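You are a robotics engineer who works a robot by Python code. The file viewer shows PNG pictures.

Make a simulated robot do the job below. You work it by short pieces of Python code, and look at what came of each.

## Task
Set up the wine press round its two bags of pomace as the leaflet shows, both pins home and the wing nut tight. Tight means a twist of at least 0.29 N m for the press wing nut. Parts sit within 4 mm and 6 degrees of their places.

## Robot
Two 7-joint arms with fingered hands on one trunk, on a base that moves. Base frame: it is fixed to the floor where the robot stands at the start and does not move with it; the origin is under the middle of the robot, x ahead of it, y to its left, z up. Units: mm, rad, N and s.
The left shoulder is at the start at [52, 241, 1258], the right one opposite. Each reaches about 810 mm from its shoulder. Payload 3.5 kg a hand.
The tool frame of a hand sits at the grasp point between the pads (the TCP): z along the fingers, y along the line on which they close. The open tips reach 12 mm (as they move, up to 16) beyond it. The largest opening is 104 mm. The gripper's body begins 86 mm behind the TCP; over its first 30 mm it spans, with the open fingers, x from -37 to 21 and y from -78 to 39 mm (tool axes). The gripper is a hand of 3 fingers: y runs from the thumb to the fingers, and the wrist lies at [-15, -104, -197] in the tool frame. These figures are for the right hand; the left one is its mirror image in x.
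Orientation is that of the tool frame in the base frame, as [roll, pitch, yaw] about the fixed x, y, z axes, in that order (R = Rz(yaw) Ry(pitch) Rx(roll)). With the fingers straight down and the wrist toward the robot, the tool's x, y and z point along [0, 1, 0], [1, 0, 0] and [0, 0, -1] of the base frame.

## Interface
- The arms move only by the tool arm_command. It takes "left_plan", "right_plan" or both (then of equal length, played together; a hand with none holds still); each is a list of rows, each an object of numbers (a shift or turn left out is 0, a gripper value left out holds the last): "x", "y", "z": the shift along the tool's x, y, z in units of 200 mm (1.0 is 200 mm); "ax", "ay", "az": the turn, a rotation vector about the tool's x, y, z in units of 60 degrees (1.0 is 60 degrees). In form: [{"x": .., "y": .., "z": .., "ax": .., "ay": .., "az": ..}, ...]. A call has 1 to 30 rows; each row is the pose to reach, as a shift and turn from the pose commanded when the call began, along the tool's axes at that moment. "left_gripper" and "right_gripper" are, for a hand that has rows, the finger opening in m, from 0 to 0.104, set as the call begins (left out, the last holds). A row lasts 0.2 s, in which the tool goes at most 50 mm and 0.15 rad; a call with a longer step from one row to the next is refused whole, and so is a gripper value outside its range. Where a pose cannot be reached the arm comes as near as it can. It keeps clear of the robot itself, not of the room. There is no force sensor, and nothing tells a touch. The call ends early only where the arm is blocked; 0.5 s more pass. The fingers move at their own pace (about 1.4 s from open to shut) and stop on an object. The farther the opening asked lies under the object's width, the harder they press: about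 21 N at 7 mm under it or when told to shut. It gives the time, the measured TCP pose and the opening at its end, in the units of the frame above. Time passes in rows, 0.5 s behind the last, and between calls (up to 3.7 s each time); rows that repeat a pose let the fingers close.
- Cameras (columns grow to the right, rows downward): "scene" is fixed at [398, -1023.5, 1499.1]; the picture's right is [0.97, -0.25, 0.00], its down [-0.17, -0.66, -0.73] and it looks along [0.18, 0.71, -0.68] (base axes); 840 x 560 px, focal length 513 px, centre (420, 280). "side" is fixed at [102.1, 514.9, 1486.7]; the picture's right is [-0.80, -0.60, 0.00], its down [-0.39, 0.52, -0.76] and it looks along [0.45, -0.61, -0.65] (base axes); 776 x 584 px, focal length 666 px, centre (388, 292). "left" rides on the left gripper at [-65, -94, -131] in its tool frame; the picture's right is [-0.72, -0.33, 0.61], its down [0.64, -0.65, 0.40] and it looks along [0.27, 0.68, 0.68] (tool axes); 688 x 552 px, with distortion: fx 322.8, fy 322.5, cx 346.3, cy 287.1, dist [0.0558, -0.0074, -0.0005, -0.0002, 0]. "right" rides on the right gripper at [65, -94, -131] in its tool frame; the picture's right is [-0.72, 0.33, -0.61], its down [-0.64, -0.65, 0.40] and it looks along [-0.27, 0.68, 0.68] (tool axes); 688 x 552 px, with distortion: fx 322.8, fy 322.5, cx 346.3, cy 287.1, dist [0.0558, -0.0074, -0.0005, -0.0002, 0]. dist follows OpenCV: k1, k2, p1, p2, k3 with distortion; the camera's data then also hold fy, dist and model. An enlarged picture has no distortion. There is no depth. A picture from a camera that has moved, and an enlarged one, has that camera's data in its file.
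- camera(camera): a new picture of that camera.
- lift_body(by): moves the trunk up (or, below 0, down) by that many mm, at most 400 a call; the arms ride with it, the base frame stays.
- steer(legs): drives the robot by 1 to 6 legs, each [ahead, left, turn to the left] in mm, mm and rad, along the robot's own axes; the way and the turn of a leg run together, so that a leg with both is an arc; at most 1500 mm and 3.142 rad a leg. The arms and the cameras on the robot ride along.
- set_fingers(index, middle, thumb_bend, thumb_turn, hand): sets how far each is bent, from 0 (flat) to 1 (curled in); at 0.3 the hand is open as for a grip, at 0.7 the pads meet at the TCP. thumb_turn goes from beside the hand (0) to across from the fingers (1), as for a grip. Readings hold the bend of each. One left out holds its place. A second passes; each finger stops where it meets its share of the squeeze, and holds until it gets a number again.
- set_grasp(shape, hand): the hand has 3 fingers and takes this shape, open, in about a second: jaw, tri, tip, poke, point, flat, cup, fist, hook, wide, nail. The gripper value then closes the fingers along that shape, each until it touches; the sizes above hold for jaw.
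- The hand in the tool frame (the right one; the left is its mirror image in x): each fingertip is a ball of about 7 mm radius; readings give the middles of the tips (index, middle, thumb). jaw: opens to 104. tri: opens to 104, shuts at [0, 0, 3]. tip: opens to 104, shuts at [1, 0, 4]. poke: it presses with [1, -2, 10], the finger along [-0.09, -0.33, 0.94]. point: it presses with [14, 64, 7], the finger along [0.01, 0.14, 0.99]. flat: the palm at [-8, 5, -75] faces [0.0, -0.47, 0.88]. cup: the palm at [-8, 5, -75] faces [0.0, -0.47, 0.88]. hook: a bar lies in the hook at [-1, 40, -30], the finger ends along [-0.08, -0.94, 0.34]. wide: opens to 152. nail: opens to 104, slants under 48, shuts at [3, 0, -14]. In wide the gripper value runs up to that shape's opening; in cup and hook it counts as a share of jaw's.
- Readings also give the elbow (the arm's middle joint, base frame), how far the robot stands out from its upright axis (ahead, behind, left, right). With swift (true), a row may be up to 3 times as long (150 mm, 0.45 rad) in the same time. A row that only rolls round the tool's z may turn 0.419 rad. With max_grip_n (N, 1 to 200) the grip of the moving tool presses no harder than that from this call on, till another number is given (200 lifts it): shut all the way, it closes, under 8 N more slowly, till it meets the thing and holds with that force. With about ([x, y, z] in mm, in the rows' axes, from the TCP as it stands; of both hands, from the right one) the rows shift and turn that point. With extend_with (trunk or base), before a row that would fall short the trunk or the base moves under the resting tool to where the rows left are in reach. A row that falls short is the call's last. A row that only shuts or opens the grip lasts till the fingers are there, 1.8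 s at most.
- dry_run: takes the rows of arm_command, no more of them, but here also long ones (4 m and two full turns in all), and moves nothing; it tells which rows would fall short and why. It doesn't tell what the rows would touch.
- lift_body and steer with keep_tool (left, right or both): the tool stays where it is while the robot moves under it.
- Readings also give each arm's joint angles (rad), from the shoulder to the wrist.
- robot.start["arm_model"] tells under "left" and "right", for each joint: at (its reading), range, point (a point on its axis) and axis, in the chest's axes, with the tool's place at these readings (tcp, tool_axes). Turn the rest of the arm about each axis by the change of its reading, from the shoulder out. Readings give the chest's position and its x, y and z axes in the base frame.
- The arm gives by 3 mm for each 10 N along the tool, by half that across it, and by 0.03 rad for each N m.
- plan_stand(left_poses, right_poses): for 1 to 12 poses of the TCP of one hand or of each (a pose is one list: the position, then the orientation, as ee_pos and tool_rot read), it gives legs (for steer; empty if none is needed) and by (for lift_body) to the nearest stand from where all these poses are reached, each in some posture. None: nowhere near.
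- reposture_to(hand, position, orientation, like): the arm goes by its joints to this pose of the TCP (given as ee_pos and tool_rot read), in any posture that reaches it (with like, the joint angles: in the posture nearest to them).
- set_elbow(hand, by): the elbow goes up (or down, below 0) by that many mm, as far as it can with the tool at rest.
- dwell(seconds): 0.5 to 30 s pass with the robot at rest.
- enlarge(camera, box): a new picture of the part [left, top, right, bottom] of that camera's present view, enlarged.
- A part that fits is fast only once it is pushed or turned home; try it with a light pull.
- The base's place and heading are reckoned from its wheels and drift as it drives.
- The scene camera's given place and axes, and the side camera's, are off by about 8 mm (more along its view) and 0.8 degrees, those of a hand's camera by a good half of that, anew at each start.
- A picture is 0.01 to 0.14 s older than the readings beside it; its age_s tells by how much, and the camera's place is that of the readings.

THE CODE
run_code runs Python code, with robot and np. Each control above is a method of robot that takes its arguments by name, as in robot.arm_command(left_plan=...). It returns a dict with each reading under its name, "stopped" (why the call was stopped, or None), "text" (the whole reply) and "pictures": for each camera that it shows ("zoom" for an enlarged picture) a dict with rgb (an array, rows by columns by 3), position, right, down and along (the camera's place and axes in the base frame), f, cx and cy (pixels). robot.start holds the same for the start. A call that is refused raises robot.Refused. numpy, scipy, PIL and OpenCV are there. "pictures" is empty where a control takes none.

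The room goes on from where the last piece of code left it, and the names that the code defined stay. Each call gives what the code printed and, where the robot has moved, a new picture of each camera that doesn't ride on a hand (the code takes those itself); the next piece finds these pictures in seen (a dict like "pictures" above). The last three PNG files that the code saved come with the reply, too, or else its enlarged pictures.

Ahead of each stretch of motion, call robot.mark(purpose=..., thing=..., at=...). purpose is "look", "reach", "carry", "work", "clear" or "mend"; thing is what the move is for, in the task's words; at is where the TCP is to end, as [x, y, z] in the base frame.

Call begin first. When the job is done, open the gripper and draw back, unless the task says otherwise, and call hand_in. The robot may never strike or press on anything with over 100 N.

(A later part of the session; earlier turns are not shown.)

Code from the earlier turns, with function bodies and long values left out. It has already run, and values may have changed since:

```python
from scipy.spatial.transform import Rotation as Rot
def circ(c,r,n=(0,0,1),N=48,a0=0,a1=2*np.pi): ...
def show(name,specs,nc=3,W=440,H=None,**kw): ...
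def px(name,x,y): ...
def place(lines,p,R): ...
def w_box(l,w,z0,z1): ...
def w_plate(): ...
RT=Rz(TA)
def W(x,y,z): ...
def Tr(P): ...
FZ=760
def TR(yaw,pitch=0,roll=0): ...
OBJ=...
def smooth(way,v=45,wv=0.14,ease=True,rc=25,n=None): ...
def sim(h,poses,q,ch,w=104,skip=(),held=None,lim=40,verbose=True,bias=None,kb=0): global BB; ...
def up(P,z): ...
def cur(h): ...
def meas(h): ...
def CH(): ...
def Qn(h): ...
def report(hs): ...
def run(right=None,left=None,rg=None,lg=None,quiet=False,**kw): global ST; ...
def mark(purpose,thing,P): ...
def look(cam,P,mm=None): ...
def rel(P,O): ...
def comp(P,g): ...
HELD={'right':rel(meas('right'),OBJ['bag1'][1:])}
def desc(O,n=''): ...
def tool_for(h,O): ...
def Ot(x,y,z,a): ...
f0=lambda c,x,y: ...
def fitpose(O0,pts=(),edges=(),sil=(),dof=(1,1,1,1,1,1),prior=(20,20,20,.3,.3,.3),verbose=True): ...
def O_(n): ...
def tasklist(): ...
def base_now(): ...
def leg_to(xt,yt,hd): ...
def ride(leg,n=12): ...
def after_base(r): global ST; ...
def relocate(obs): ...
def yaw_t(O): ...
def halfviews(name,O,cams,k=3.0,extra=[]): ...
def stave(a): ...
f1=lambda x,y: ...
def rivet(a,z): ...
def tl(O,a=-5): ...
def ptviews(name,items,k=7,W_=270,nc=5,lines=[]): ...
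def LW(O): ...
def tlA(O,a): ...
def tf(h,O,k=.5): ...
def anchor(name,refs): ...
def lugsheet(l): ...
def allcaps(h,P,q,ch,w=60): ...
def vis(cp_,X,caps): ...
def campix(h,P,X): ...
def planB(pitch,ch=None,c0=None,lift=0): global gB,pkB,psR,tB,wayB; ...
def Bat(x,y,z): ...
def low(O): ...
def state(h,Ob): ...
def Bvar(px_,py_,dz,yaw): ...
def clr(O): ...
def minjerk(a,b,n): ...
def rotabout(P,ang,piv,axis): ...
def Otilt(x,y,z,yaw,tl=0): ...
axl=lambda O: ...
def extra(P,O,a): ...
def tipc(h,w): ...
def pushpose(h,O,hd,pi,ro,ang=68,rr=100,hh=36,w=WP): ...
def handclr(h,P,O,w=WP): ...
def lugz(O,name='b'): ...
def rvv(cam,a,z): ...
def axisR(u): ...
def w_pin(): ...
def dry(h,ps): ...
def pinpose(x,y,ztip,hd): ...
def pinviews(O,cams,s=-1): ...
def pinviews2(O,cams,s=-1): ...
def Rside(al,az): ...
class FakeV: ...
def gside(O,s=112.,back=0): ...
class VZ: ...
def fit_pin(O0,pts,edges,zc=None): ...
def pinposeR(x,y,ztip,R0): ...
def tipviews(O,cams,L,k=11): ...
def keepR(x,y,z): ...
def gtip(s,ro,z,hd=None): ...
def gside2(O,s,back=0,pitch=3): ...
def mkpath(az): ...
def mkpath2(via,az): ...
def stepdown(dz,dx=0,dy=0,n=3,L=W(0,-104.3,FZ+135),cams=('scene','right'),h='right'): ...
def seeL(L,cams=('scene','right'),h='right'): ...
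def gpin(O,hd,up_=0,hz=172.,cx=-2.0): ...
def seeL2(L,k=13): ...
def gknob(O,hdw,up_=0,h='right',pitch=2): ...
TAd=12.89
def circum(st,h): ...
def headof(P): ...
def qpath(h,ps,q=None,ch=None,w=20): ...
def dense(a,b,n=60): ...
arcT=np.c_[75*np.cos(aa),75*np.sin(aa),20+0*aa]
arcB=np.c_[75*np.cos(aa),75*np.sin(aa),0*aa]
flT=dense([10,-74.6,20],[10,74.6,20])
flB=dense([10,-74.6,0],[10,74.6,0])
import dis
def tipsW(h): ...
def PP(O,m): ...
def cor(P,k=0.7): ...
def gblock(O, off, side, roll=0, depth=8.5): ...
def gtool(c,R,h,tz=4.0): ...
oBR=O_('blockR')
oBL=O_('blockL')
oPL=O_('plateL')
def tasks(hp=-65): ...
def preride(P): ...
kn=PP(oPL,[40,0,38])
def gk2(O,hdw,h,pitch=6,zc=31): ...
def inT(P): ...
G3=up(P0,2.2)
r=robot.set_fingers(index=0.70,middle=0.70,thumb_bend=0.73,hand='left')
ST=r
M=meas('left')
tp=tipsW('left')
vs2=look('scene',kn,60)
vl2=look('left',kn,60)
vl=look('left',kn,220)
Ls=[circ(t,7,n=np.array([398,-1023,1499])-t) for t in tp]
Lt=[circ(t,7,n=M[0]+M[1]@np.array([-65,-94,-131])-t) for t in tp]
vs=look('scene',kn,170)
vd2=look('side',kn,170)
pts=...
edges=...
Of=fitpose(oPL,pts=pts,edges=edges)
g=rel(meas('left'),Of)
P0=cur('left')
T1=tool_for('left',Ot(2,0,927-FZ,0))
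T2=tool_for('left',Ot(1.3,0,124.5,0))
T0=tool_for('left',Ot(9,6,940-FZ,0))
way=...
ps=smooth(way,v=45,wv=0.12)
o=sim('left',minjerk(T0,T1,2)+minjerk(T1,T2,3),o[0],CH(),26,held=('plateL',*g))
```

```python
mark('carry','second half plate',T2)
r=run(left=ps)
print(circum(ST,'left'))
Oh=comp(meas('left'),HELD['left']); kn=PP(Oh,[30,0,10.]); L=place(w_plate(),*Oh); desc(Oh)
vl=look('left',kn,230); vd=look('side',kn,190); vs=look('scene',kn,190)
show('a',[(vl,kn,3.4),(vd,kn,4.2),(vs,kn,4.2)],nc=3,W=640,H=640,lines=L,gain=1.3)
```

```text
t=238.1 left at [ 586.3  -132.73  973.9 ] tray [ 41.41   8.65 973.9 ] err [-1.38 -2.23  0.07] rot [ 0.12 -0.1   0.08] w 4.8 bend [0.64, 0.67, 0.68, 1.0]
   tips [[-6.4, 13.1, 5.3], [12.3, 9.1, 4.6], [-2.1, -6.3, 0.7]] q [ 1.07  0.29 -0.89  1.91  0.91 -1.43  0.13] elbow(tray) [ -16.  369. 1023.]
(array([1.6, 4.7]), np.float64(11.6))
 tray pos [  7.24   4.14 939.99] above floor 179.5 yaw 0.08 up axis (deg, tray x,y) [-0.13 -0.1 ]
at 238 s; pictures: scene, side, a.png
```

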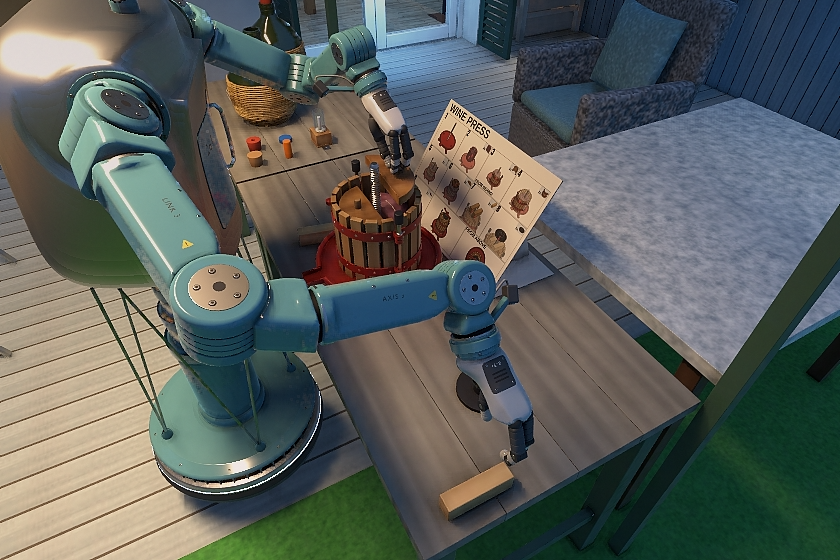

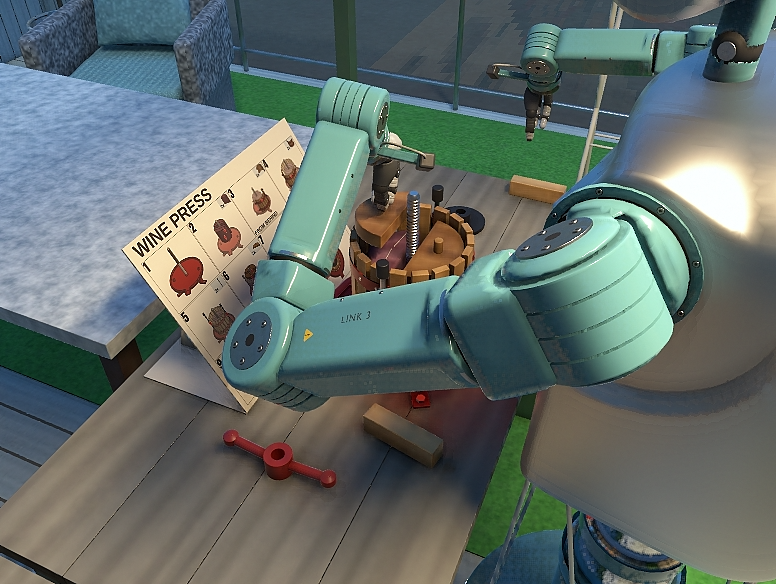

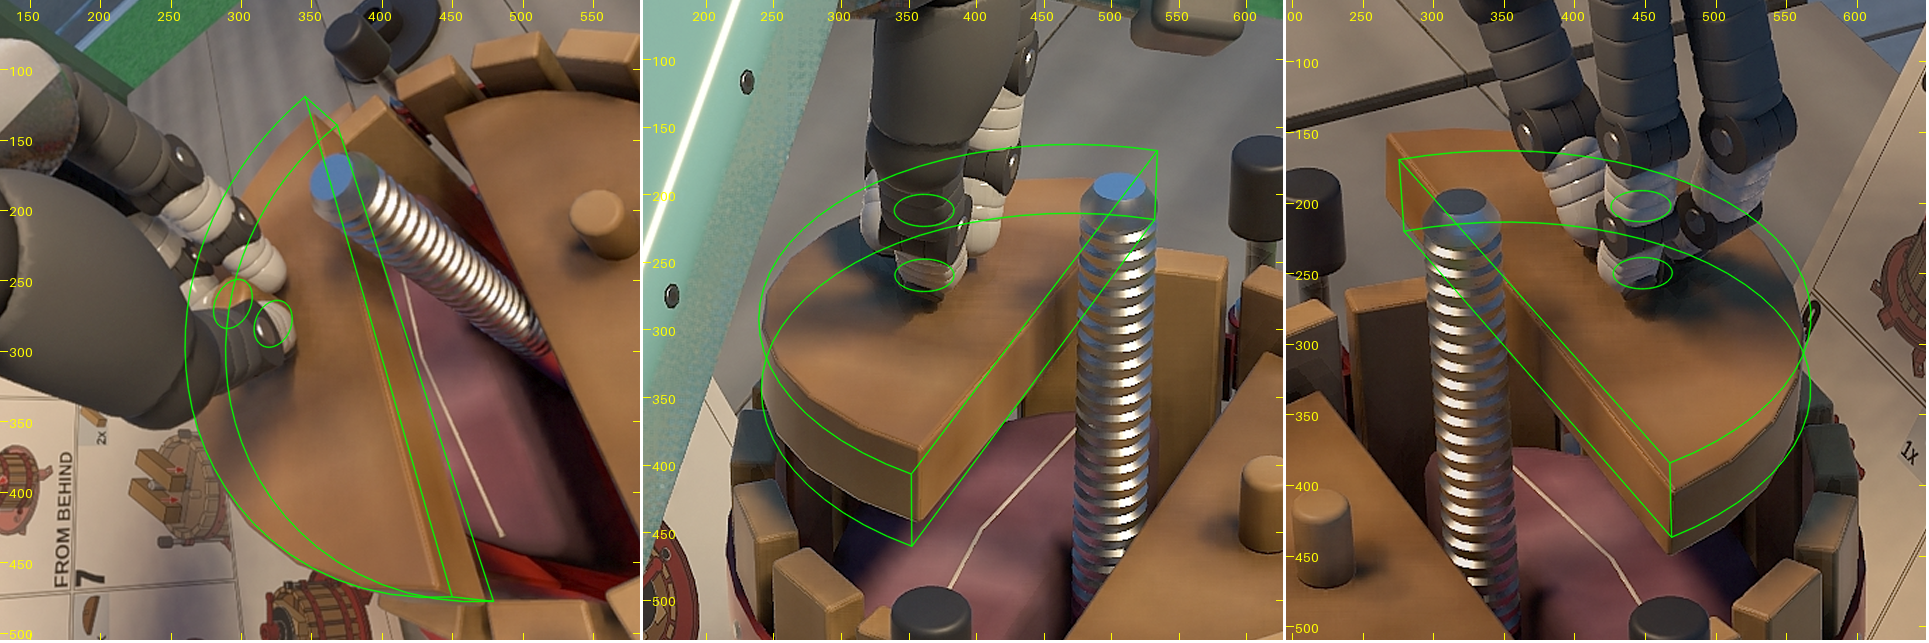

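```python
pts=[([10,74.3,20],*px('a',921,447)),([10,74.3,0],*px('a',920,520)),([10,74.3,20],*px('a',1386,134)),([10,74.3,0],*px('a',1389,200)),
     ([10,-74.3,20],*px('a',1672,491)),([10,-74.3,0],*px('a',1671,555)),([10,74.3,20],*px('a',443,584)),([10,74.3,0],*px('a',484,600)),([10,-74.3,20],*px('a',312,107))]
edges=[(arcT,*px('a',762,325)),(arcT,*px('a',1070,180)),(arcB,*px('a',778,430)),(arcT,*px('a',1470,129)),(arcB,*px('a',1777,472)),(flT,*px('a',1075,255)),(arcT,*px('a',225,495))]
Of=fitpose(Oh,pts=pts,edges=edges)
g=rel(meas('left'),Of); print('knob top in tool',(g[0]+g[1]@np.array([40,0,38.5])).round(1))
show('c',[(vl,kn,3.4),(vd,kn,4.2),(vs,kn,4.2)],nc=3,W=640,H=640,lines=place(w_plate(),*Of),gain=1.3)
HELD['left']=g
P0=cur('left')
T1=tool_for('left',Ot(2,0,928-FZ,0)); T2=tool_for('left',Ot(1.3,0,124.5,0)); print(headof(T1),Tr(T1[0]),RT.T@T1[1][:,2])
o=sim('left',minjerk(P0,T1,3)+minjerk(T1,T2,3),Qn('left'),CH(),6,held=('plateL',*g))
```

```text
fit res [ 0.3 -0.9  0.1  0.2  0.9 -0.2  0.3  0.5  0.5 -1.  -0.1  0.1 -0.3  0.2  1.6  0.4  0.5  0.8  0.6 -3.  -0.1 -0.6 -0.5  1.3  0.4] sd [0.13 0.15 0.19] [0.21 0.52 0.12]
 tray pos [  6.38   5.58 940.85] above floor 180.4 yaw 1.57 up axis (deg, tray x,y) [ 0.9  -5.96]
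knob top in tool [ 4.2  7.4 -4. ]
-78.49353845023676 [ 36.68   5.59 961.1 ] [ 0.06 -0.17 -0.98]
left rows 6 ikerr 0.0 q_end [ 0.9   0.35 -0.91  1.92  0.83 -1.2   0.03] margin [1.92 0.7  1.65 0.56 1.95 0.61 2.89] elbow_end(tray) [-46. 395. 986.] maxdq 0.06
    [(2.6, 'plateL-bag2', 5), (2.9, 'plateL-spindle', 5), (3.2, 'plateL-halfA', 4), (4.9, 'palm-spindle', 5), (12.0, 'idx-spindle', 5), (13.9, 'plateL-halfB', 5), (16.8, 'tip-spindle', 5), (19.1, 'plateL-pin2', 0), (19.9, 'mid-halfA', 5)]
at 238 s; pictures: c.png
```

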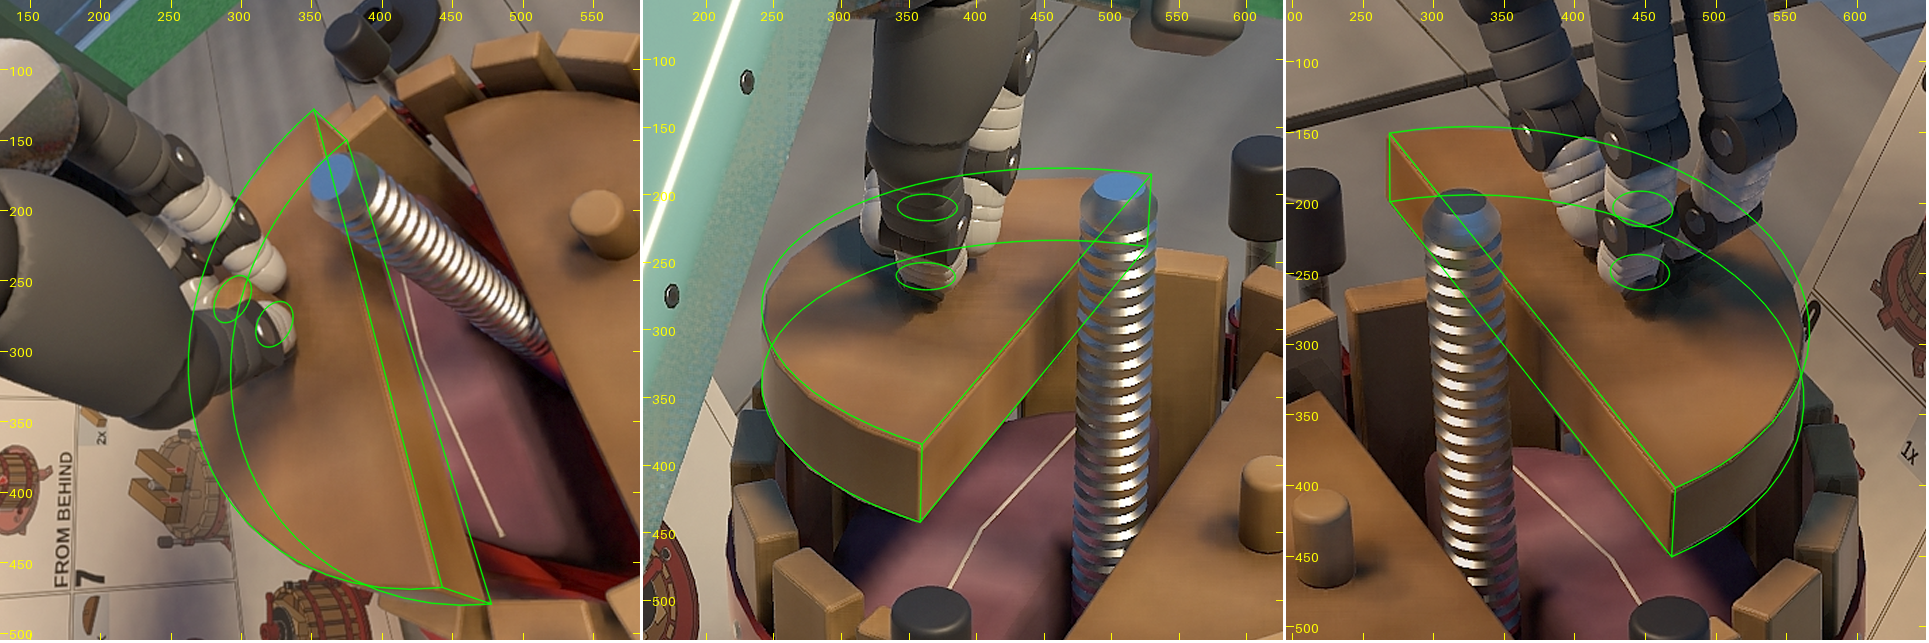

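```python
eM=meas('left')[0]-P0[0]
def OtT(x,y,z,a,tx=0,ty=0):
    O=Ot(x,y,z,a); Rr=Rot.from_rotvec(RT@np.radians([-ty,tx,0])).as_matrix(); return (O[0],Rr@O[1])
T1=cor(tool_for('left',OtT(1.8,0,926-FZ,0,0.9,0)),0.6)
r=run(left=minjerk(P0,T1,3))
print(circum(ST,'left'))
Oh=comp(meas('left'),HELD['left']); kn=PP(Oh,[30,0,10.]); L=place(w_plate(),*Oh); desc(Oh)
vl=look('left',kn,230); vd=look('side',kn,190); vs=look('scene',kn,190)
show('a',[(vl,kn,3.4),(vd,kn,4.2),(vs,kn,4.2)],nc=3,W=640,H=640,lines=L,gain=1.3)
```

```text
t=239.2 left at [ 583.47 -136.11  958.8 ] tray [ 37.9    5.98 958.8 ] err [-0.03 -0.76  0.25] rot [-0.   -0.   -0.02] w 4.8 bend [0.64, 0.67, 0.68, 1.0]
   tips [[-6.4, 13.1, 5.3], [12.3, 9.1, 4.6], [-2.1, -6.3, 0.7]] q [ 0.97  0.33 -0.87  1.95  0.9  -1.29  0.07] elbow(tray) [ -31.  387. 1002.]
(array([1.6, 4.7]), np.float64(11.6))
 tray pos [  2.71   0.4  926.25] above floor 165.8 yaw -0.02 up axis (deg, tray x,y) [0.9 0. ]
at 239 s; pictures: scene, side, a.png
```

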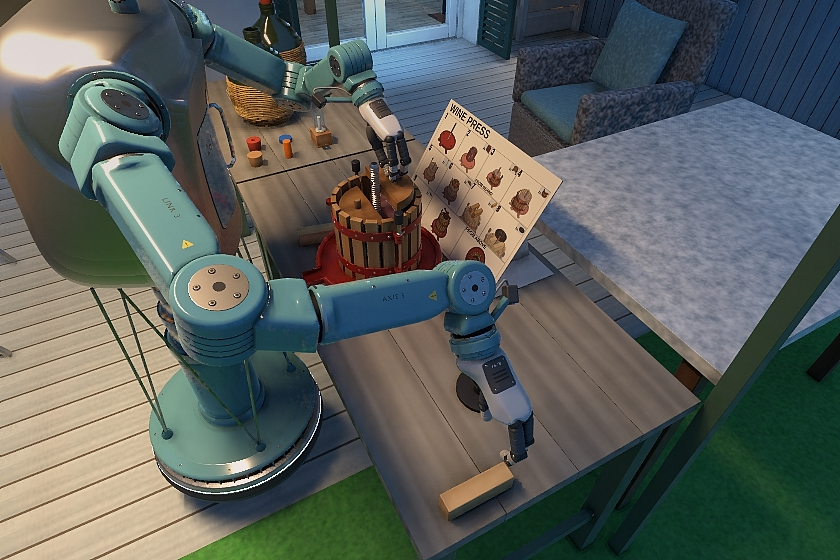

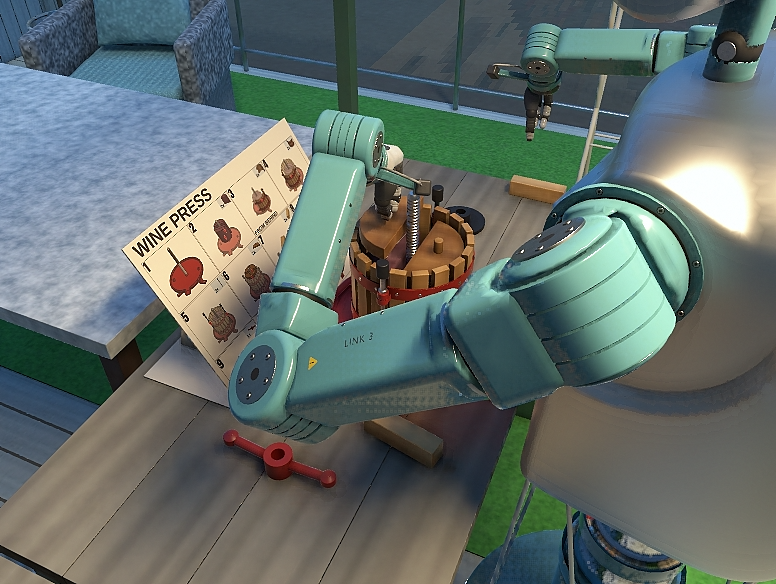

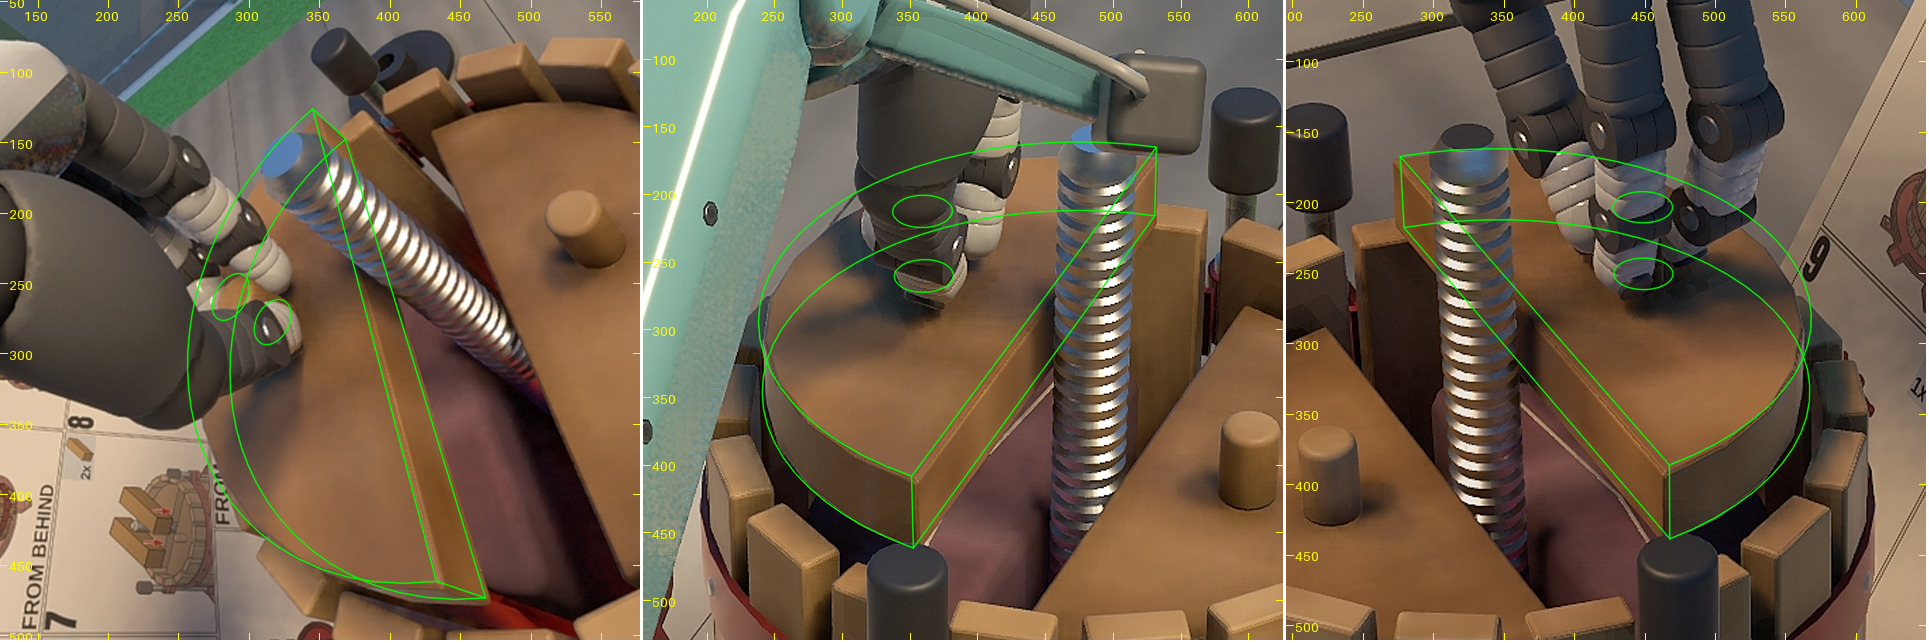

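```python
P0=cur('left')
T2=(P0[0]+RT@np.array([-0.9,-0.3,885.8-926.0]),P0[1])
r=run(left=minjerk(P0,T2,5))
print(circum(ST,'left'))
Oh=comp(meas('left'),HELD['left']); kn=PP(Oh,[30,0,15.]); L=place(w_plate(),*Oh); desc(Oh)
vl=look('left',kn,230); vd=look('side',kn,190); vs=look('scene',kn,190)
show('a',[(vl,kn,3.6),(vd,kn,4.4),(vs,kn,4.4)],nc=3,W=640,H=640,lines=L,gain=1.4)
```

```text
t=240.7 left at [ 581.47 -136.59  919.  ] tray [ 35.84   5.95 919.  ] err [-1.22 -0.75  0.65] rot [ 0.04 -0.11  0.04] w 4.8 bend [0.64, 0.67, 0.68, 1.0]
   tips [[-6.4, 13.1, 5.3], [12.3, 9.1, 4.6], [-2.1, -6.3, 0.7]] q [ 0.9   0.35 -0.91  1.92  0.85 -1.21  0.03] elbow(tray) [-44. 391. 986.]
(array([1.6, 4.7]), np.float64(11.6))
 tray pos [  0.72   0.35 886.38] above floor 125.9 yaw 0.04 up axis (deg, tray x,y) [ 0.79 -0.02]
at 241 s; pictures: scene, side, a.png
```

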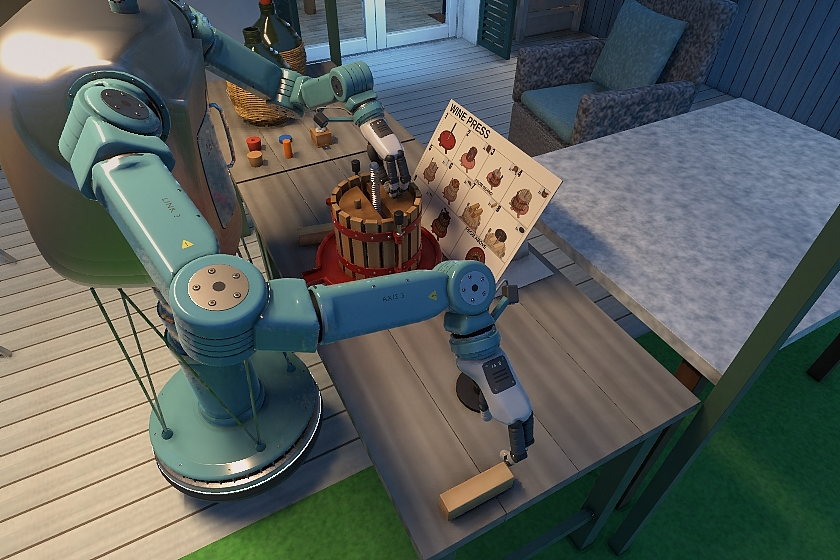

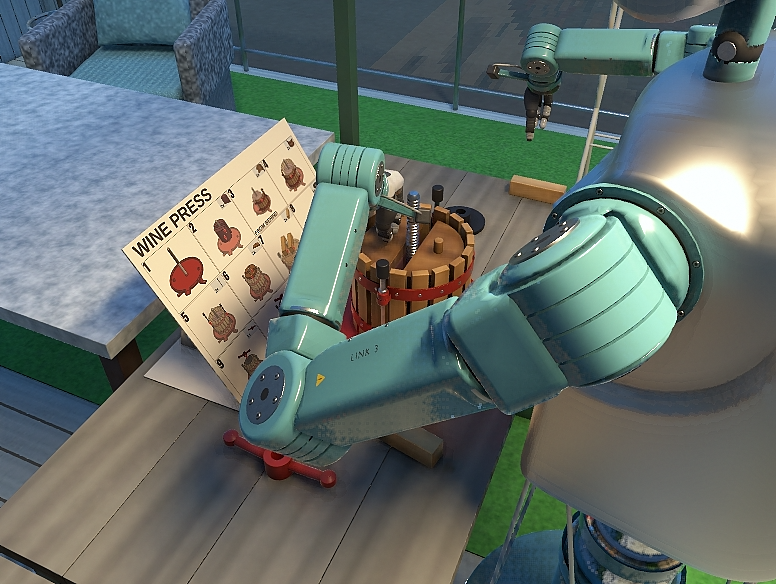

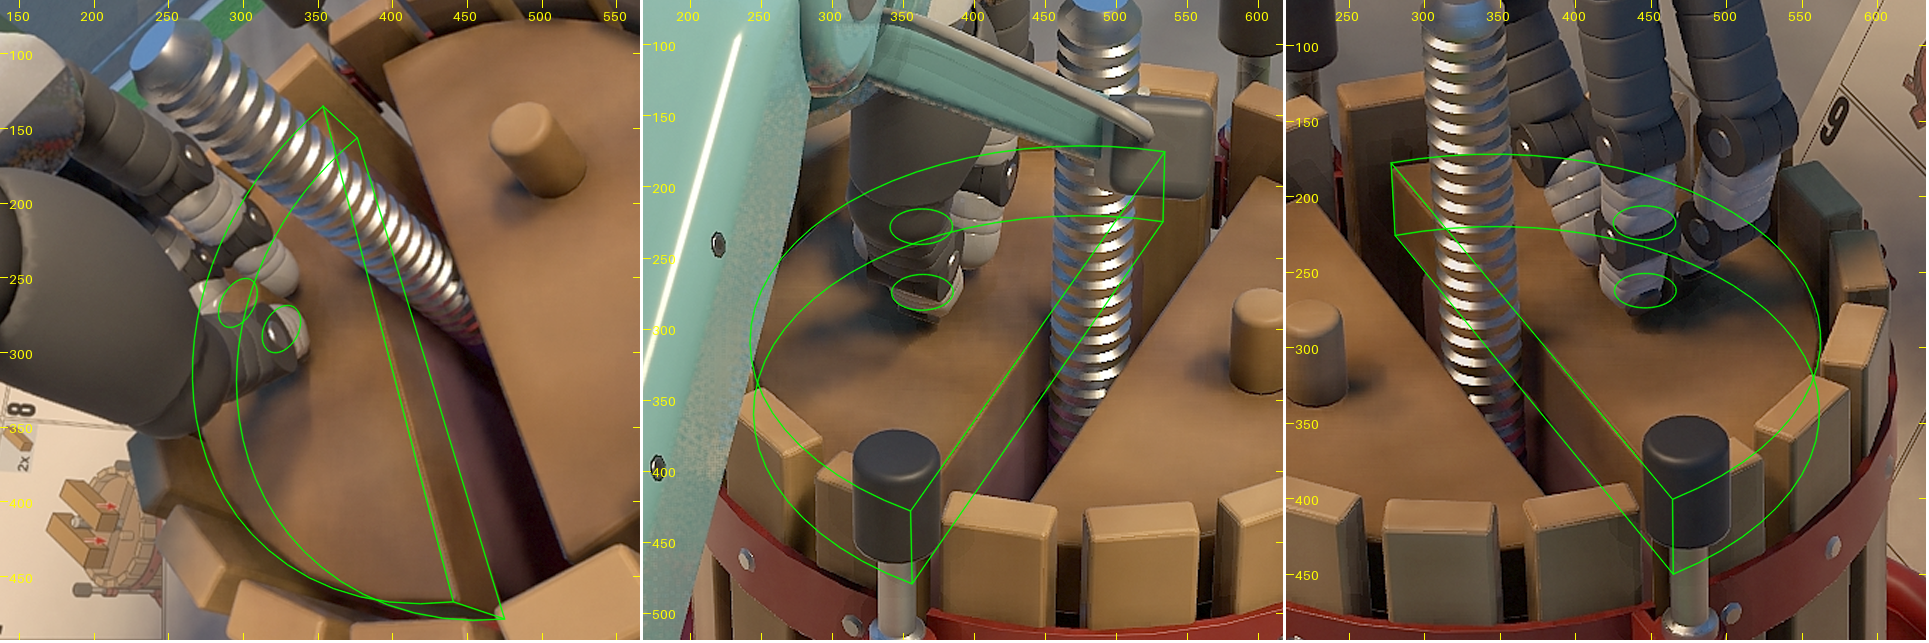

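```python
OBJ['plateL']=('plate',*Ot(0.7,0.3,124.3,0))
def gblk(O,off,side,h,roll=9,depth=11):
    yw=np.degrees(np.arctan2(O[1][1,0],O[1][0,0]))
    R=TR(yw+90*side)
    R=Rot.from_rotvec(O[1][:,1]*np.radians(roll)*np.sign(off)).as_matrix()@R
    c=PP(O,[off,0,35-depth])
    return (c-R@np.array([0,-0.5,4.0]),R)
GBL=gblk(oBL,-27,-1,'left'); GBR=gblk(oBR,27,-1,'right')
print(Tr(GBL[0]),RT.T@GBL[1][:,2],Tr(GBR[0]),RT.T@GBR[1][:,2])
P0=cur('left'); A=(P0[0]+RT@np.array([4,8,55.]),P0[1])
psA=[P0,P0]+minjerk(P0,A,3)
o=sim('left',psA,Qn('left'),CH(),26,skip=('plateL',))
way=[A,(W(25,70,1005),TR(-82+TAd,6)),(W(-40,185,960),TR(-92+TAd,3)),up(GBL,110),up(GBL,40)]
psL=smooth(way,v=45,wv=0.13); o=sim('left',psL+minjerk(up(GBL,40),GBL,3),o[0],CH(),46); qL=o[0]
psR=minjerk(cur('right'),up(GBR,40),len(psL)); o=sim('right',psR+minjerk(up(GBR,40),GBR,3),Qn('right'),CH(),46); qR=o[0]
HELD['left']=rel(GBL,oBL); HELD['right']=rel(GBR,oBR)
TL=tool_for('left',Ot(0,-29,144.3,0)); TRt=tool_for('right',Ot(0,29,144.3,180))
print(Tr(TL[0]),headof(TL),Tr(TRt[0]),headof(TRt))
way=[GBL,up(GBL,120),tool_for('left',Ot(-95,150,965-FZ,-6)),tool_for('left',Ot(-95,20,975-FZ,-2)),tool_for('left',Ot(-50,-38,960-FZ,0)),tool_for('left',Ot(-5,-31,935-FZ,0)),up(TL,15)]
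ps=smooth(way,v=45,wv=0.13); o=sim('left',ps+minjerk(up(TL,15),TL,2),qL,CH(),29,held=('blockL',*HELD['left']))
o=sim('left',[TL],o[0],CH(),40,skip=('blockL',))
```

```text
[-94.29 195.81 728.01] [ 0.15 -0.03 -0.99] [ -54.91 -534.95  728.18] [-0.16  0.   -0.99]
left rows 5 ikerr 0.0 q_end [ 1.    0.35 -0.85  1.96  0.94 -1.32  0.07] margin [1.97 0.75 1.66 0.55 1.92 0.69 2.93] elbow_end(tray) [ -26.  391. 1011.] maxdq 0.06
    [(7.4, 'palm-spindle', 1), (14.0, 'idx-spindle', 0), (15.6, 'mid-halfA', 0), (16.6, 'tip-halfA', 0), (17.3, 'tip-bag2', 0), (22.8, 'tip-spindle', 1), (24.7, 'thb-spindle', 1), (26.1, 'thb-halfA', 0), (33.3, 'idx-halfA', 1)]
left rows 14 ikerr 0.1 q_end [ 0.25  0.84 -0.94  2.15  0.76 -0.86 -0.6 ] margin [1.4  0.79 1.63 0.04 1.53 0.55 2.41] elbow_end(tray) [-178.  563.  972.] maxdq 0.16
    [(8.6, 'tip-blockL', 13), (12.7, 'thb-blockL', 13), (12.9, 'tip-table', 13), (13.9, 'idx-blockL', 13), (15.9, 'idx-spindle', 0), (17.2, 'tip-spindle', 0), (18.2, 'mid-blockL', 13), (18.3, 'tip-pin2', 3), (25.8, 'mid-tray', 13)]
right rows 14 ikerr 0.0 q_end [ 1.01  0.78 -1.16  0.78  0.58 -1.19  1.51] margin [1.91 1.18 1.4  0.75 2.18 0.58 1.39] elbow_end(tray) [-270. -328. 1045.] maxdq 0.09
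    [(8.6, 'tip-blockR', 13), (12.7, 'thb-blockR', 13), (13.1, 'tip-table', 13), (13.9, 'idx-blockR', 13), (18.2, 'mid-blockR', 13), (26.9, 'idx-table', 13), (29.2, 'mid-table', 13), (36.5, 'thb-table', 13)]
[-27.63 -29.5  932.7 ] -90.00066678091318 [-27.63  29.5  932.7 ] 89.99933321908681
left rows 16 ikerr 55.6 q_end [ 1.02  0.14 -1.06  1.93  0.76 -1.47  0.03] margin [1.42 0.44 1.51 0.   1.73 0.19 2.45] elbow_end(tray) [ -35.  325. 1003.] maxdq 0.19
    [(0.8, 'blockL-plateR', 15), (0.8, 'tip-plateR', 15), (1.2, 'blockL-plateL', 15), (1.2, 'blockL-spindle', 10), (7.1, 'blockL-halfB', 13), (7.7, 'blockL-halfA', 15), (11.2, 'tip-spindle', 13), (11.7, 'tip-halfB', 15), (13.1, 'idx-halfB', 15)]
left rows 1 ikerr 0.0 q_end [ 1.02  0.14 -1.06  1.93  0.76 -1.47  0.03] margin [1.95 0.54 1.51 0.59 2.1  0.54 2.97] elbow_end(tray) [ -35.  325. 1003.] maxdq 0.00
    [(-0.3, 'tip-plateR', 0), (7.9, 'tip-halfB', 0), (10.6, 'tip-spindle', 0), (12.0, 'idx-halfB', 0), (13.7, 'thb-spindle', 0), (15.9, 'mid-halfB', 0), (17.6, 'thb-plateR', 0), (20.6, 'mid-pin1', 0), (23.3, 'tip-halfA', 0)]
at 241 s; pictures: none, as the robot has not moved
```

```python
GBL=gblk(oBL,27,-1,'left')
o=sim('left',psA,Qn('left'),CH(),26,verbose=False)
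way=[A,(W(45,70,1005),TR(-82+TAd,6)),(W(20,190,950),minjerk(A,GBL,2)[0][1]),up(GBL,110),up(GBL,40)]
psL=smooth(way,v=45,wv=0.13); o=sim('left',psL+minjerk(up(GBL,40),GBL,3),o[0],CH(),46); qL=o[0]
HELD['left']=rel(GBL,oBL)
TL=tool_for('left',Ot(0,-29,144.3,0))
way=[GBL,up(GBL,110),tool_for('left',Ot(-15,185,950-FZ,-7)),tool_for('left',Ot(0,100,1015-FZ,-3)),tool_for('left',Ot(0,-20,1018-FZ,0)),tool_for('left',Ot(0,-36,985-FZ,0)),tool_for('left',Ot(0,-32,930-FZ,0))]
ps=smooth(way,v=45,wv=0.13,rc=20); o=sim('left',ps,qL,CH(),29,held=('blockL',*HELD['left']))
o=sim('left',[TL],o[0],CH(),40,skip=('blockL',))
TRt=tool_for('right',Ot(0,29,144.3,180))
def Rb(a): return Ot(0,0,0,a)[1]
way=[GBR,up(GBR,80),tool_for('right',(W(-70,-450,900),Rb(45))),tool_for('right',(W(-50,-290,1000),Rb(105))),tool_for('right',(W(-30,-120,1020),Rb(160))),tool_for('right',Ot(0,20,1018-FZ,180)),tool_for('right',Ot(0,36,985-FZ,180)),tool_for('right',Ot(0,32,930-FZ,180))]
ps=smooth(way,v=45,wv=0.135,rc=20); o=sim('right',ps,qR,CH(),29,held=('blockR',*HELD['right']))
o=sim('right',[TRt],o[0],CH(),40,skip=('blockR',))
```

```text
left rows 14 ikerr 0.0 q_end [ 0.49  0.68 -0.86  1.78  1.27 -1.13 -0.8 ] margin [1.64 0.79 1.71 0.37 1.43 0.58 2.2 ] elbow_end(tray) [-127.  511.  960.] maxdq 0.13
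    [(-7.5, 'mid-tray', 12), (0.4, 'tip-tray', 11), (8.6, 'tip-blockL', 13), (9.1, 'idx-tray', 13), (11.7, 'tip-table', 13), (12.9, 'thb-blockL', 13), (14.1, 'idx-blockL', 13), (15.3, 'mid-pin2', 6), (18.2, 'mid-blockL', 13)]
left rows 15 ikerr 0.0 q_end [ 1.19  0.14 -0.96  1.53  1.23 -1.39 -0.13] margin [1.64 0.52 1.6  0.43 1.3  0.39 2.26] elbow_end(tray) [  -6.  321. 1050.] maxdq 0.11
    [(-0.8, 'mid-tray', 0), (7.4, 'tip-tray', 0), (9.0, 'blockL-spindle', 14), (11.2, 'blockL-halfB', 14), (11.7, 'thb-spindle', 14), (12.0, 'blockL-plateR', 14), (12.2, 'tip-spindle', 14), (12.5, 'mid-pin2', 4), (12.9, 'blockL-halfA', 14)]
left rows 1 ikerr 0.0 q_end [ 1.14  0.16 -0.98  1.53  1.21 -1.35 -0.17] margin [1.83 0.56 1.59 0.99 1.65 0.66 2.84] elbow_end(tray) [ -12.  327. 1037.] maxdq 0.00
    [(0.8, 'tip-plateL', 0), (5.2, 'tip-halfA', 0), (9.4, 'thb-spindle', 0), (10.1, 'mid-halfA', 0), (10.4, 'tip-spindle', 0), (18.2, 'idx-halfA', 0), (18.9, 'thb-plateL', 0), (25.2, 'mid-plateL', 0), (26.8, 'tip-halfB', 0)]
right rows 30 ikerr 0.1 q_end [ 1.3   0.59 -1.2   2.03  1.5  -1.2  -0.56] margin [1.51 0.97 1.37 0.24 1.13 0.59 1.49] elbow_end(tray) [-196. -297. 1089.] maxdq 0.18
    [(8.7, 'blockR-spindle', 29), (11.6, 'blockR-halfA', 29), (12.2, 'blockR-halfB', 29), (12.2, 'tip-spindle', 29), (13.5, 'blockR-plateL', 29), (13.6, 'thb-spindle', 29), (14.3, 'blockR-plateR', 29), (23.4, 'tip-plateR', 29), (27.3, 'tip-halfB', 29)]
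right rows 1 ikerr 0.0 q_end [ 1.25  0.6  -1.22  2.02  1.47 -1.16 -0.6 ] margin [1.72 1.   1.34 0.5  1.4  0.85 2.41] elbow_end(tray) [-204. -299. 1078.] maxdq 0.00
    [(0.2, 'tip-plateR', 0), (7.4, 'tip-halfB', 0), (10.5, 'tip-spindle', 0), (11.8, 'idx-halfB', 0), (13.8, 'thb-spindle', 0), (15.6, 'mid-halfB', 0), (17.6, 'thb-plateR', 0), (20.5, 'mid-pin2', 0), (23.0, 'tip-halfA', 0)]
at 241 s; pictures: none, as the robot has not moved
```

```python
GBL=gblk(oBL,-27,-1,'left')
o=sim('left',psA,Qn('left'),CH(),26,verbose=False)
Rm=minjerk(A,GBL,2)[0][1]
way=[A,(W(48,70,1005),TR(-82+TAd,6)),(W(25,205,950),Rm),(W(-60,205,820),GBL[1]),up(GBL,40)]
psL=smooth(way,v=45,wv=0.13); o=sim('left',psL+minjerk(up(GBL,40),GBL,3),o[0],CH(),46); qL=o[0]
HELD['left']=rel(GBL,oBL)
TL=tool_for('left',Ot(0,-29,144.3,0))
way=[GBL,up(GBL,45),tool_for('left',Ot(0,200,850-FZ,-9)),tool_for('left',Ot(45,185,960-FZ,-6)),tool_for('left',Ot(30,90,1018-FZ,-3)),tool_for('left',Ot(0,-20,1018-FZ,0)),tool_for('left',Ot(0,-36,985-FZ,0)),tool_for('left',Ot(0,-32,930-FZ,0))]
ps=smooth(way,v=45,wv=0.13,rc=20); o=sim('left',ps,qL,CH(),29,held=('blockL',*HELD['left']))
o=sim('left',[TL],o[0],CH(),40,skip=('blockL',))
```

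```text
left rows 15 ikerr 0.1 q_end [ 0.22  0.83 -0.9   2.15  0.77 -0.87 -0.62] margin [1.38 0.79 1.66 0.17 1.52 0.58 2.38] elbow_end(tray) [-183.  562.  968.] maxdq 0.13
    [(8.6, 'tip-blockL', 14), (12.7, 'thb-blockL', 14), (12.9, 'tip-table', 14), (13.9, 'idx-blockL', 14), (18.2, 'mid-blockL', 14), (24.0, 'idx-spindle', 0), (25.3, 'tip-spindle', 0), (25.8, 'mid-tray', 14), (26.6, 'tip-pin2', 3)]
left rows 16 ikerr 0.0 q_end [ 1.14  0.15 -1.1   1.93  0.85 -1.45  0.11] margin [1.39 0.51 1.46 0.15 1.52 0.37 2.42] elbow_end(tray) [ -15.  323. 1034.] maxdq 0.13
    [(9.0, 'blockL-spindle', 15), (11.2, 'blockL-halfB', 15), (12.0, 'blockL-plateR', 15), (12.2, 'tip-spindle', 15), (12.9, 'blockL-halfA', 15), (13.8, 'thb-spindle', 15), (14.0, 'blockL-plateL', 15), (22.9, 'tip-plateR', 15), (26.5, 'blockL-tray', 0)]
left rows 1 ikerr 0.0 q_end [ 1.09  0.18 -1.13  1.93  0.81 -1.4   0.1 ] margin [1.87 0.58 1.43 0.59 2.05 0.6  2.91] elbow_end(tray) [ -21.  332. 1021.] maxdq 0.00
    [(-0.3, 'tip-plateR', 0), (7.9, 'tip-halfB', 0), (10.6, 'tip-spindle', 0), (12.0, 'idx-halfB', 0), (13.7, 'thb-spindle', 0), (15.9, 'mid-halfB', 0), (17.6, 'thb-plateR', 0), (20.6, 'mid-pin1', 0), (23.3, 'tip-halfA', 0)]
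at 241 s; pictures: none, as the robot has not moved
```

```python
mark('clear','second half plate',A)
r=run(left=psA,lg=26,max_grip_n=200)
Oh=O_('plateL'); kn=PP(Oh,[0,0,20.]); L=place(w_plate(),*Oh)+place(w_plate(),*Ot(-1,-1.3,124.3,180))
vl=look('left',kn,230); vd=look('side',kn,190); vs=look('scene',kn,190)
show('a',[(vl,kn,3.4),(vd,kn,3.9),(vs,kn,3.9)],nc=3,W=640,H=640,lines=L,gain=1.4)
```

```text
Traceback (most recent call last):
  File "code27", line 28, in run
    if not quiet or r['stopped']: report(hs)
                                  ~~~~~~^^^^
  File "code27", line 13, in report
    p,R=meas(h); c=cur(h)
        ~~~~^^^
  File "code27", line 7, in meas
    def meas(h): return tw(*pose(ST,h))
                            ~~~~^^^^^^
  File "code21", line 3, in pose
    def pose(st,h): return np.array(st[h+'_ee_pos'],float),Rm(st[h+'_tool_rot'])
                                                           ~~^^^^^^^^^^^^^^^^^^^
TypeError: 'numpy.ndarray' object is not callable
at 243 s; pictures: scene, side
```

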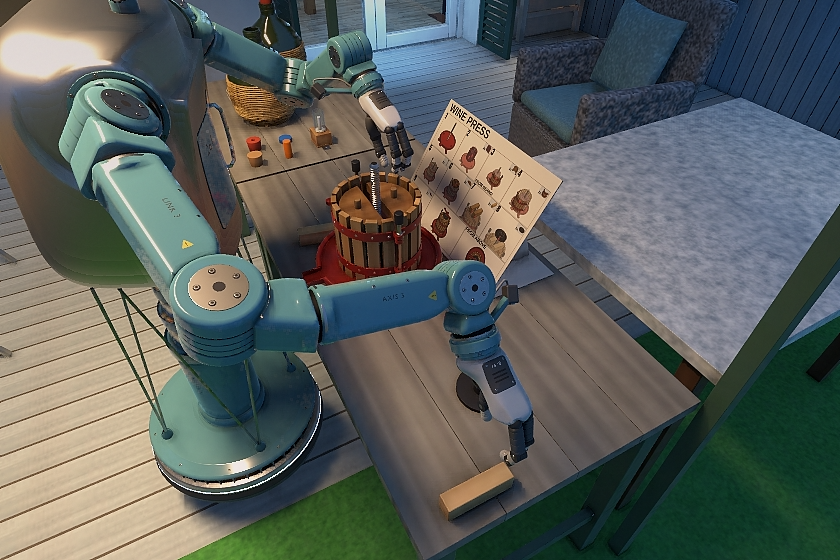

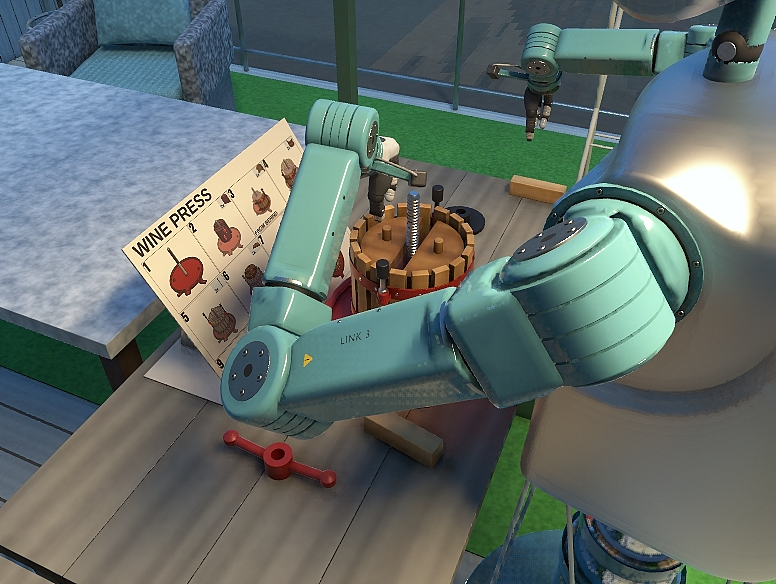

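```python
def Rm(e): return Rot.from_euler('xyz',e).as_matrix()
import types
mine=set('a b r1 r2 r3 O P0 G way ps out A ps1 ps2 kn vr vs vd L tp Lt Ls Gc P G2 M kw_ Op T1 h0 h1 d qs T2 aa arcT arcB flT flB pts edges Of Oh g eM Tm vl vr2 vd2 O1 kh ks Rg kc k Og Of2 T t0 res ch pl m dp npp vsf S2 ch1 ch2 GL GB L1 R1 D o psR psL qR qL PL0 leg fs c f h w T0 piv R2 G3 kt kb TL TRt Rb cor wp dense PP circum headof qpath preride tasks gblock gtool inT OtT n v x y z i'.split())
def gl(code):
    s={i.argval for i in dis.get_instructions(code) if i.opname in('LOAD_GLOBAL','LOAD_NAME')}
    for k_ in code.co_consts:
        if isinstance(k_,types.CodeType): s|=gl(k_)
    return s
allg={}
for n_,f_ in list(globals().items()):
    if isinstance(f_,types.FunctionType) and f_.__globals__ is globals(): allg[n_]=gl(f_.__code__)
    elif isinstance(f_,type) and f_.__module__==globals().get('__name__'):
        for m_,ff in vars(f_).items():
            if isinstance(ff,types.FunctionType): allg[n_+'.'+m_]=gl(ff.__code__)
print({n_:sorted(s&mine) for n_,s in allg.items() if s&mine})
RESERVED=set().union(*allg.values()); print(sorted(x_ for x_ in RESERVED if len(x_)<=4))
report(['left','right'])
Oh=O_('plateL'); kn=PP(Oh,[0,0,20.]); L=place(w_plate(),*Oh)+place(w_plate(),*Ot(-1,-1.3,124.3,180))
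vl=look('left',kn,230); vd=look('side',kn,190); vs=look('scene',kn,190)
show('a',[(vl,kn,3.4),(vd,kn,3.9),(vs,kn,3.9)],nc=3,W=640,H=640,lines=L,gain=1.4)
```

```text
{'rect': ['TL'], 'tasks': ['gblock', 'gtool'], 'planB': ['psR'], 'Bvar': ['piv'], 'rvv': ['Og'], 'mkpath': ['P0'], 'mkpath2': ['P0'], 'cor': ['eM'], 'gblock': ['PP'], 'preride': ['ch1', 'ch2'], 'gk2': ['PP'], 'inT': ['M'], 'gblk': ['PP']}
['ARM', 'BB', 'BL', 'C', 'CAL', 'CAMS', 'CH', 'CMD', 'F0', 'FIX', 'FONT', 'FZ', 'GW', 'G_', 'HELD', 'KL', 'KR', 'LUG', 'LW', 'M', 'OBJ', 'OBS', 'O_', 'Ob', 'Og', 'Ot', 'P0', 'PP', 'PTS', 'Qn', 'RD', 'REF', 'RS', 'RT', 'Rm', 'Rot', 'Rx', 'Ry', 'Rz', 'SH', 'SIG', 'SPZ', 'ST', 'SZ', 'TA', 'TAd', 'TL', 'TR', 'TRS', 'TRr', 'TZ', 'Tr', 'View', 'W', 'Xt', 'ZC', '_V', 'abs', 'axl', 'azp', 'b0', 'b1', 'ball', 'bool', 'c0', 'cR', 'ch1', 'ch2', 'circ', 'comp', 'cur', 'cv2', 'dens', 'desc', 'dict', 'dis', 'e', 'eM', 'endp', 'err', 'full', 'fw', 'gA', 'gB', 'gK', 'gl', 'gp', 'hv', 'id', 'int', 'inv', 'len', 'list', 'look', 'max', 'meas', 'min', 'np', 'oBL', 'oBR', 'oPL', 'onz', 'piv', 'pkB', 'pose', 'proj', 'psR', 'px', 'ray', 'rel', 'rpy', 'run', 'segd', 'set', 'show', 'sim', 'str', 'tB', 'tipc', 'tips', 'tl', 'tlA', 'tri', 'tw', 'u', 'up', 'wayB', 'zc', 'zip', 'zoom']
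t=243.3 left at [ 584.62 -128.91  973.1 ] tray [ 40.63  12.74 973.1 ] err [-0.18 -1.76 -0.25] rot [ 0.1   0.05 -0.01] w 27.7 bend [0.6, 0.6, 0.59, 1.0]
   tips [[-5.5, 19.9, 4.0], [11.0, 19.9, 3.9], [-0.5, -21.1, 3.4]] q [ 1.    0.35 -0.85  1.96  0.93 -1.32  0.08] elbow(tray) [ -25.  390. 1011.]
t=243.3 right at [ 610.59 -679.3   860.8 ] tray [ -56.83 -529.58  860.8 ] err [ 1.09 -1.01 -0.9 ] rot [0. 0. 0.] w 45.1 bend [0.52, 0.52, 0.53, 1.0]
   tips [[6.3, 30.0, 4.3], [-11.3, 30.0, 3.7], [0.7, -30.6, 2.6]] q [ 1.05  1.13 -1.06  1.39  0.68 -1.43  1.62] elbow(tray) [-344. -382. 1105.]
at 243 s; pictures: a.png
```

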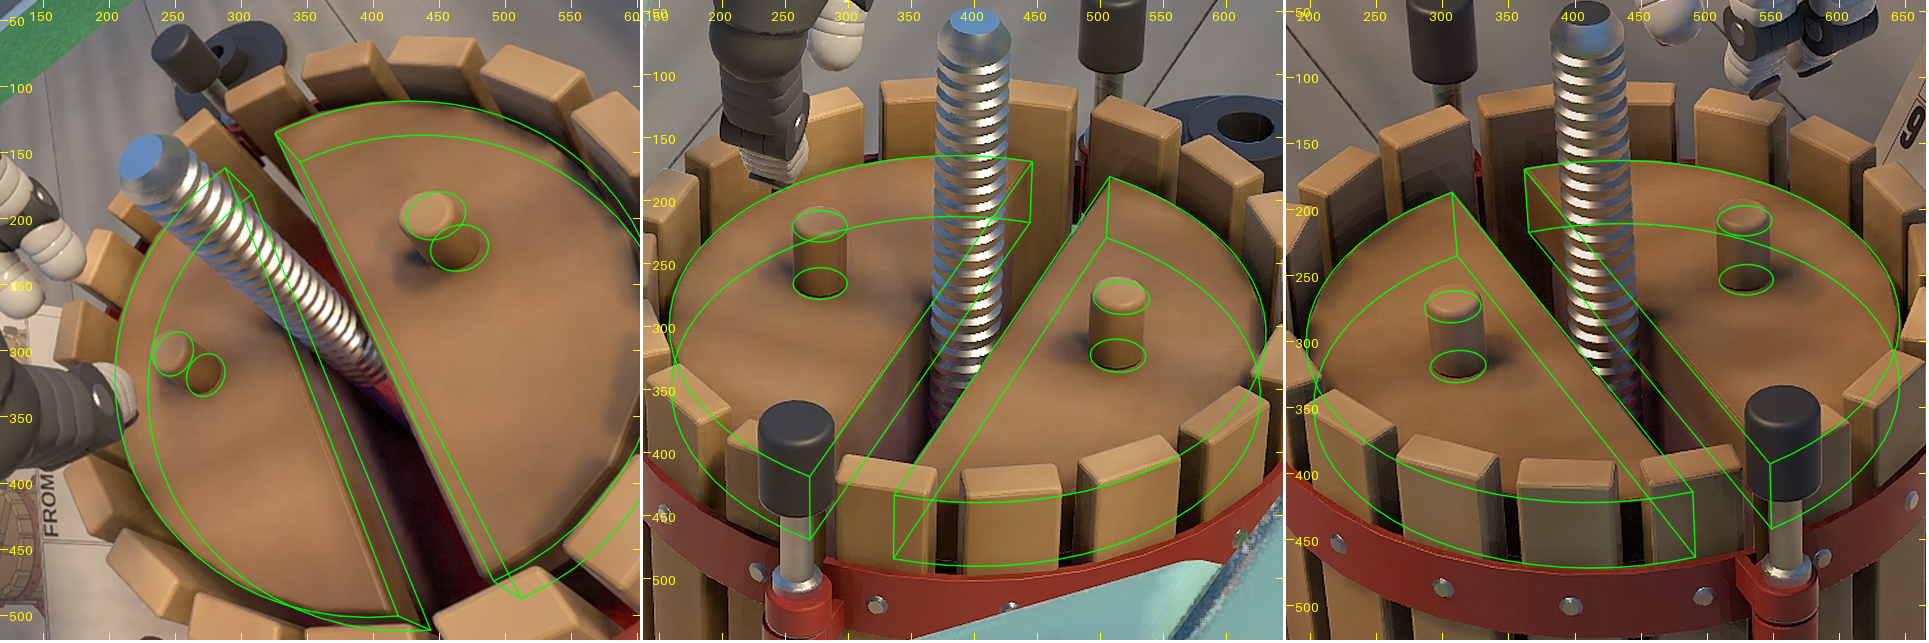

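```python
OBJ['plateR']=('plate',*Ot(-1,-1.3,124.3,180))
A=cur('left')
way=[A,(W(48,70,1005),TR(-82+TAd,6)),(W(25,205,950),minjerk(A,GBL,2)[0][1]),(W(-60,205,820),GBL[1]),up(GBL,38)]
psL=smooth(way,v=45,wv=0.13)
psR=minjerk(cur('right'),up(GBR,38),len(psL))
d=dry('left',psL+minjerk(up(GBL,38),GBL,3))
mark('reach','blocks',GBL)
if 'every row' in str(d.get('text','') if isinstance(d,dict) else 'every row'):
    r=run(left=psL,right=psR,lg=46)
    cl=PP(oBL,[-15,0,30]); cr=PP(oBR,[15,0,30])
    vl=look('left',cl,170); vr=look('right',cr,170); vs=look('scene',cr,170)
    show('a',[(vl,cl,3.6),(vr,cr,3.6),(vs,cr,3.6)],nc=3,W=620,lines=place(w_box(116.5,29,0,35),*oBR)+place(w_box(116.5,29,0,35),*oBL),gain=1.4)
```

```text
every row is in reach
left fingertips at the last pose, as now bent (base frame): [[405.0, 1.0, 722.0], [422.0, 2.0, 725.0], [409.0, 42.0, 724.0]]
t=246.1 right at [ 615.86 -684.24  765.3 ] tray [ -52.8  -535.56  765.3 ] err [ 2.19 -0.13 -0.88] rot [ 0.15 -0.26 -0.24] w 45.1 bend [0.52, 0.52, 0.53, 1.0]
   tips [[6.3, 30.0, 4.3], [-11.3, 30.0, 3.7], [0.7, -30.6, 2.6]] q [ 1.03  0.87 -1.12  0.95  0.59 -1.3   1.5 ] elbow(tray) [-287. -344. 1057.]
t=246.1 left at [410.22  18.77 764.7 ] tray [-96.44 195.6  764.7 ] err [-2.05 -0.68 -1.31] rot [ 0.03  0.01 -0.11] w 45.0 bend [0.53, 0.52, 0.53, 1.0]
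   tips [[-6.1, 30.2, 3.7], [11.5, 29.2, 4.2], [-0.1, -29.3, 2.7]] q [ 0.26  0.87 -0.88  2.28  0.78 -0.96 -0.54] elbow(tray) [-173.  567.  978.]
at 246 s; pictures: scene, side, a.png
```

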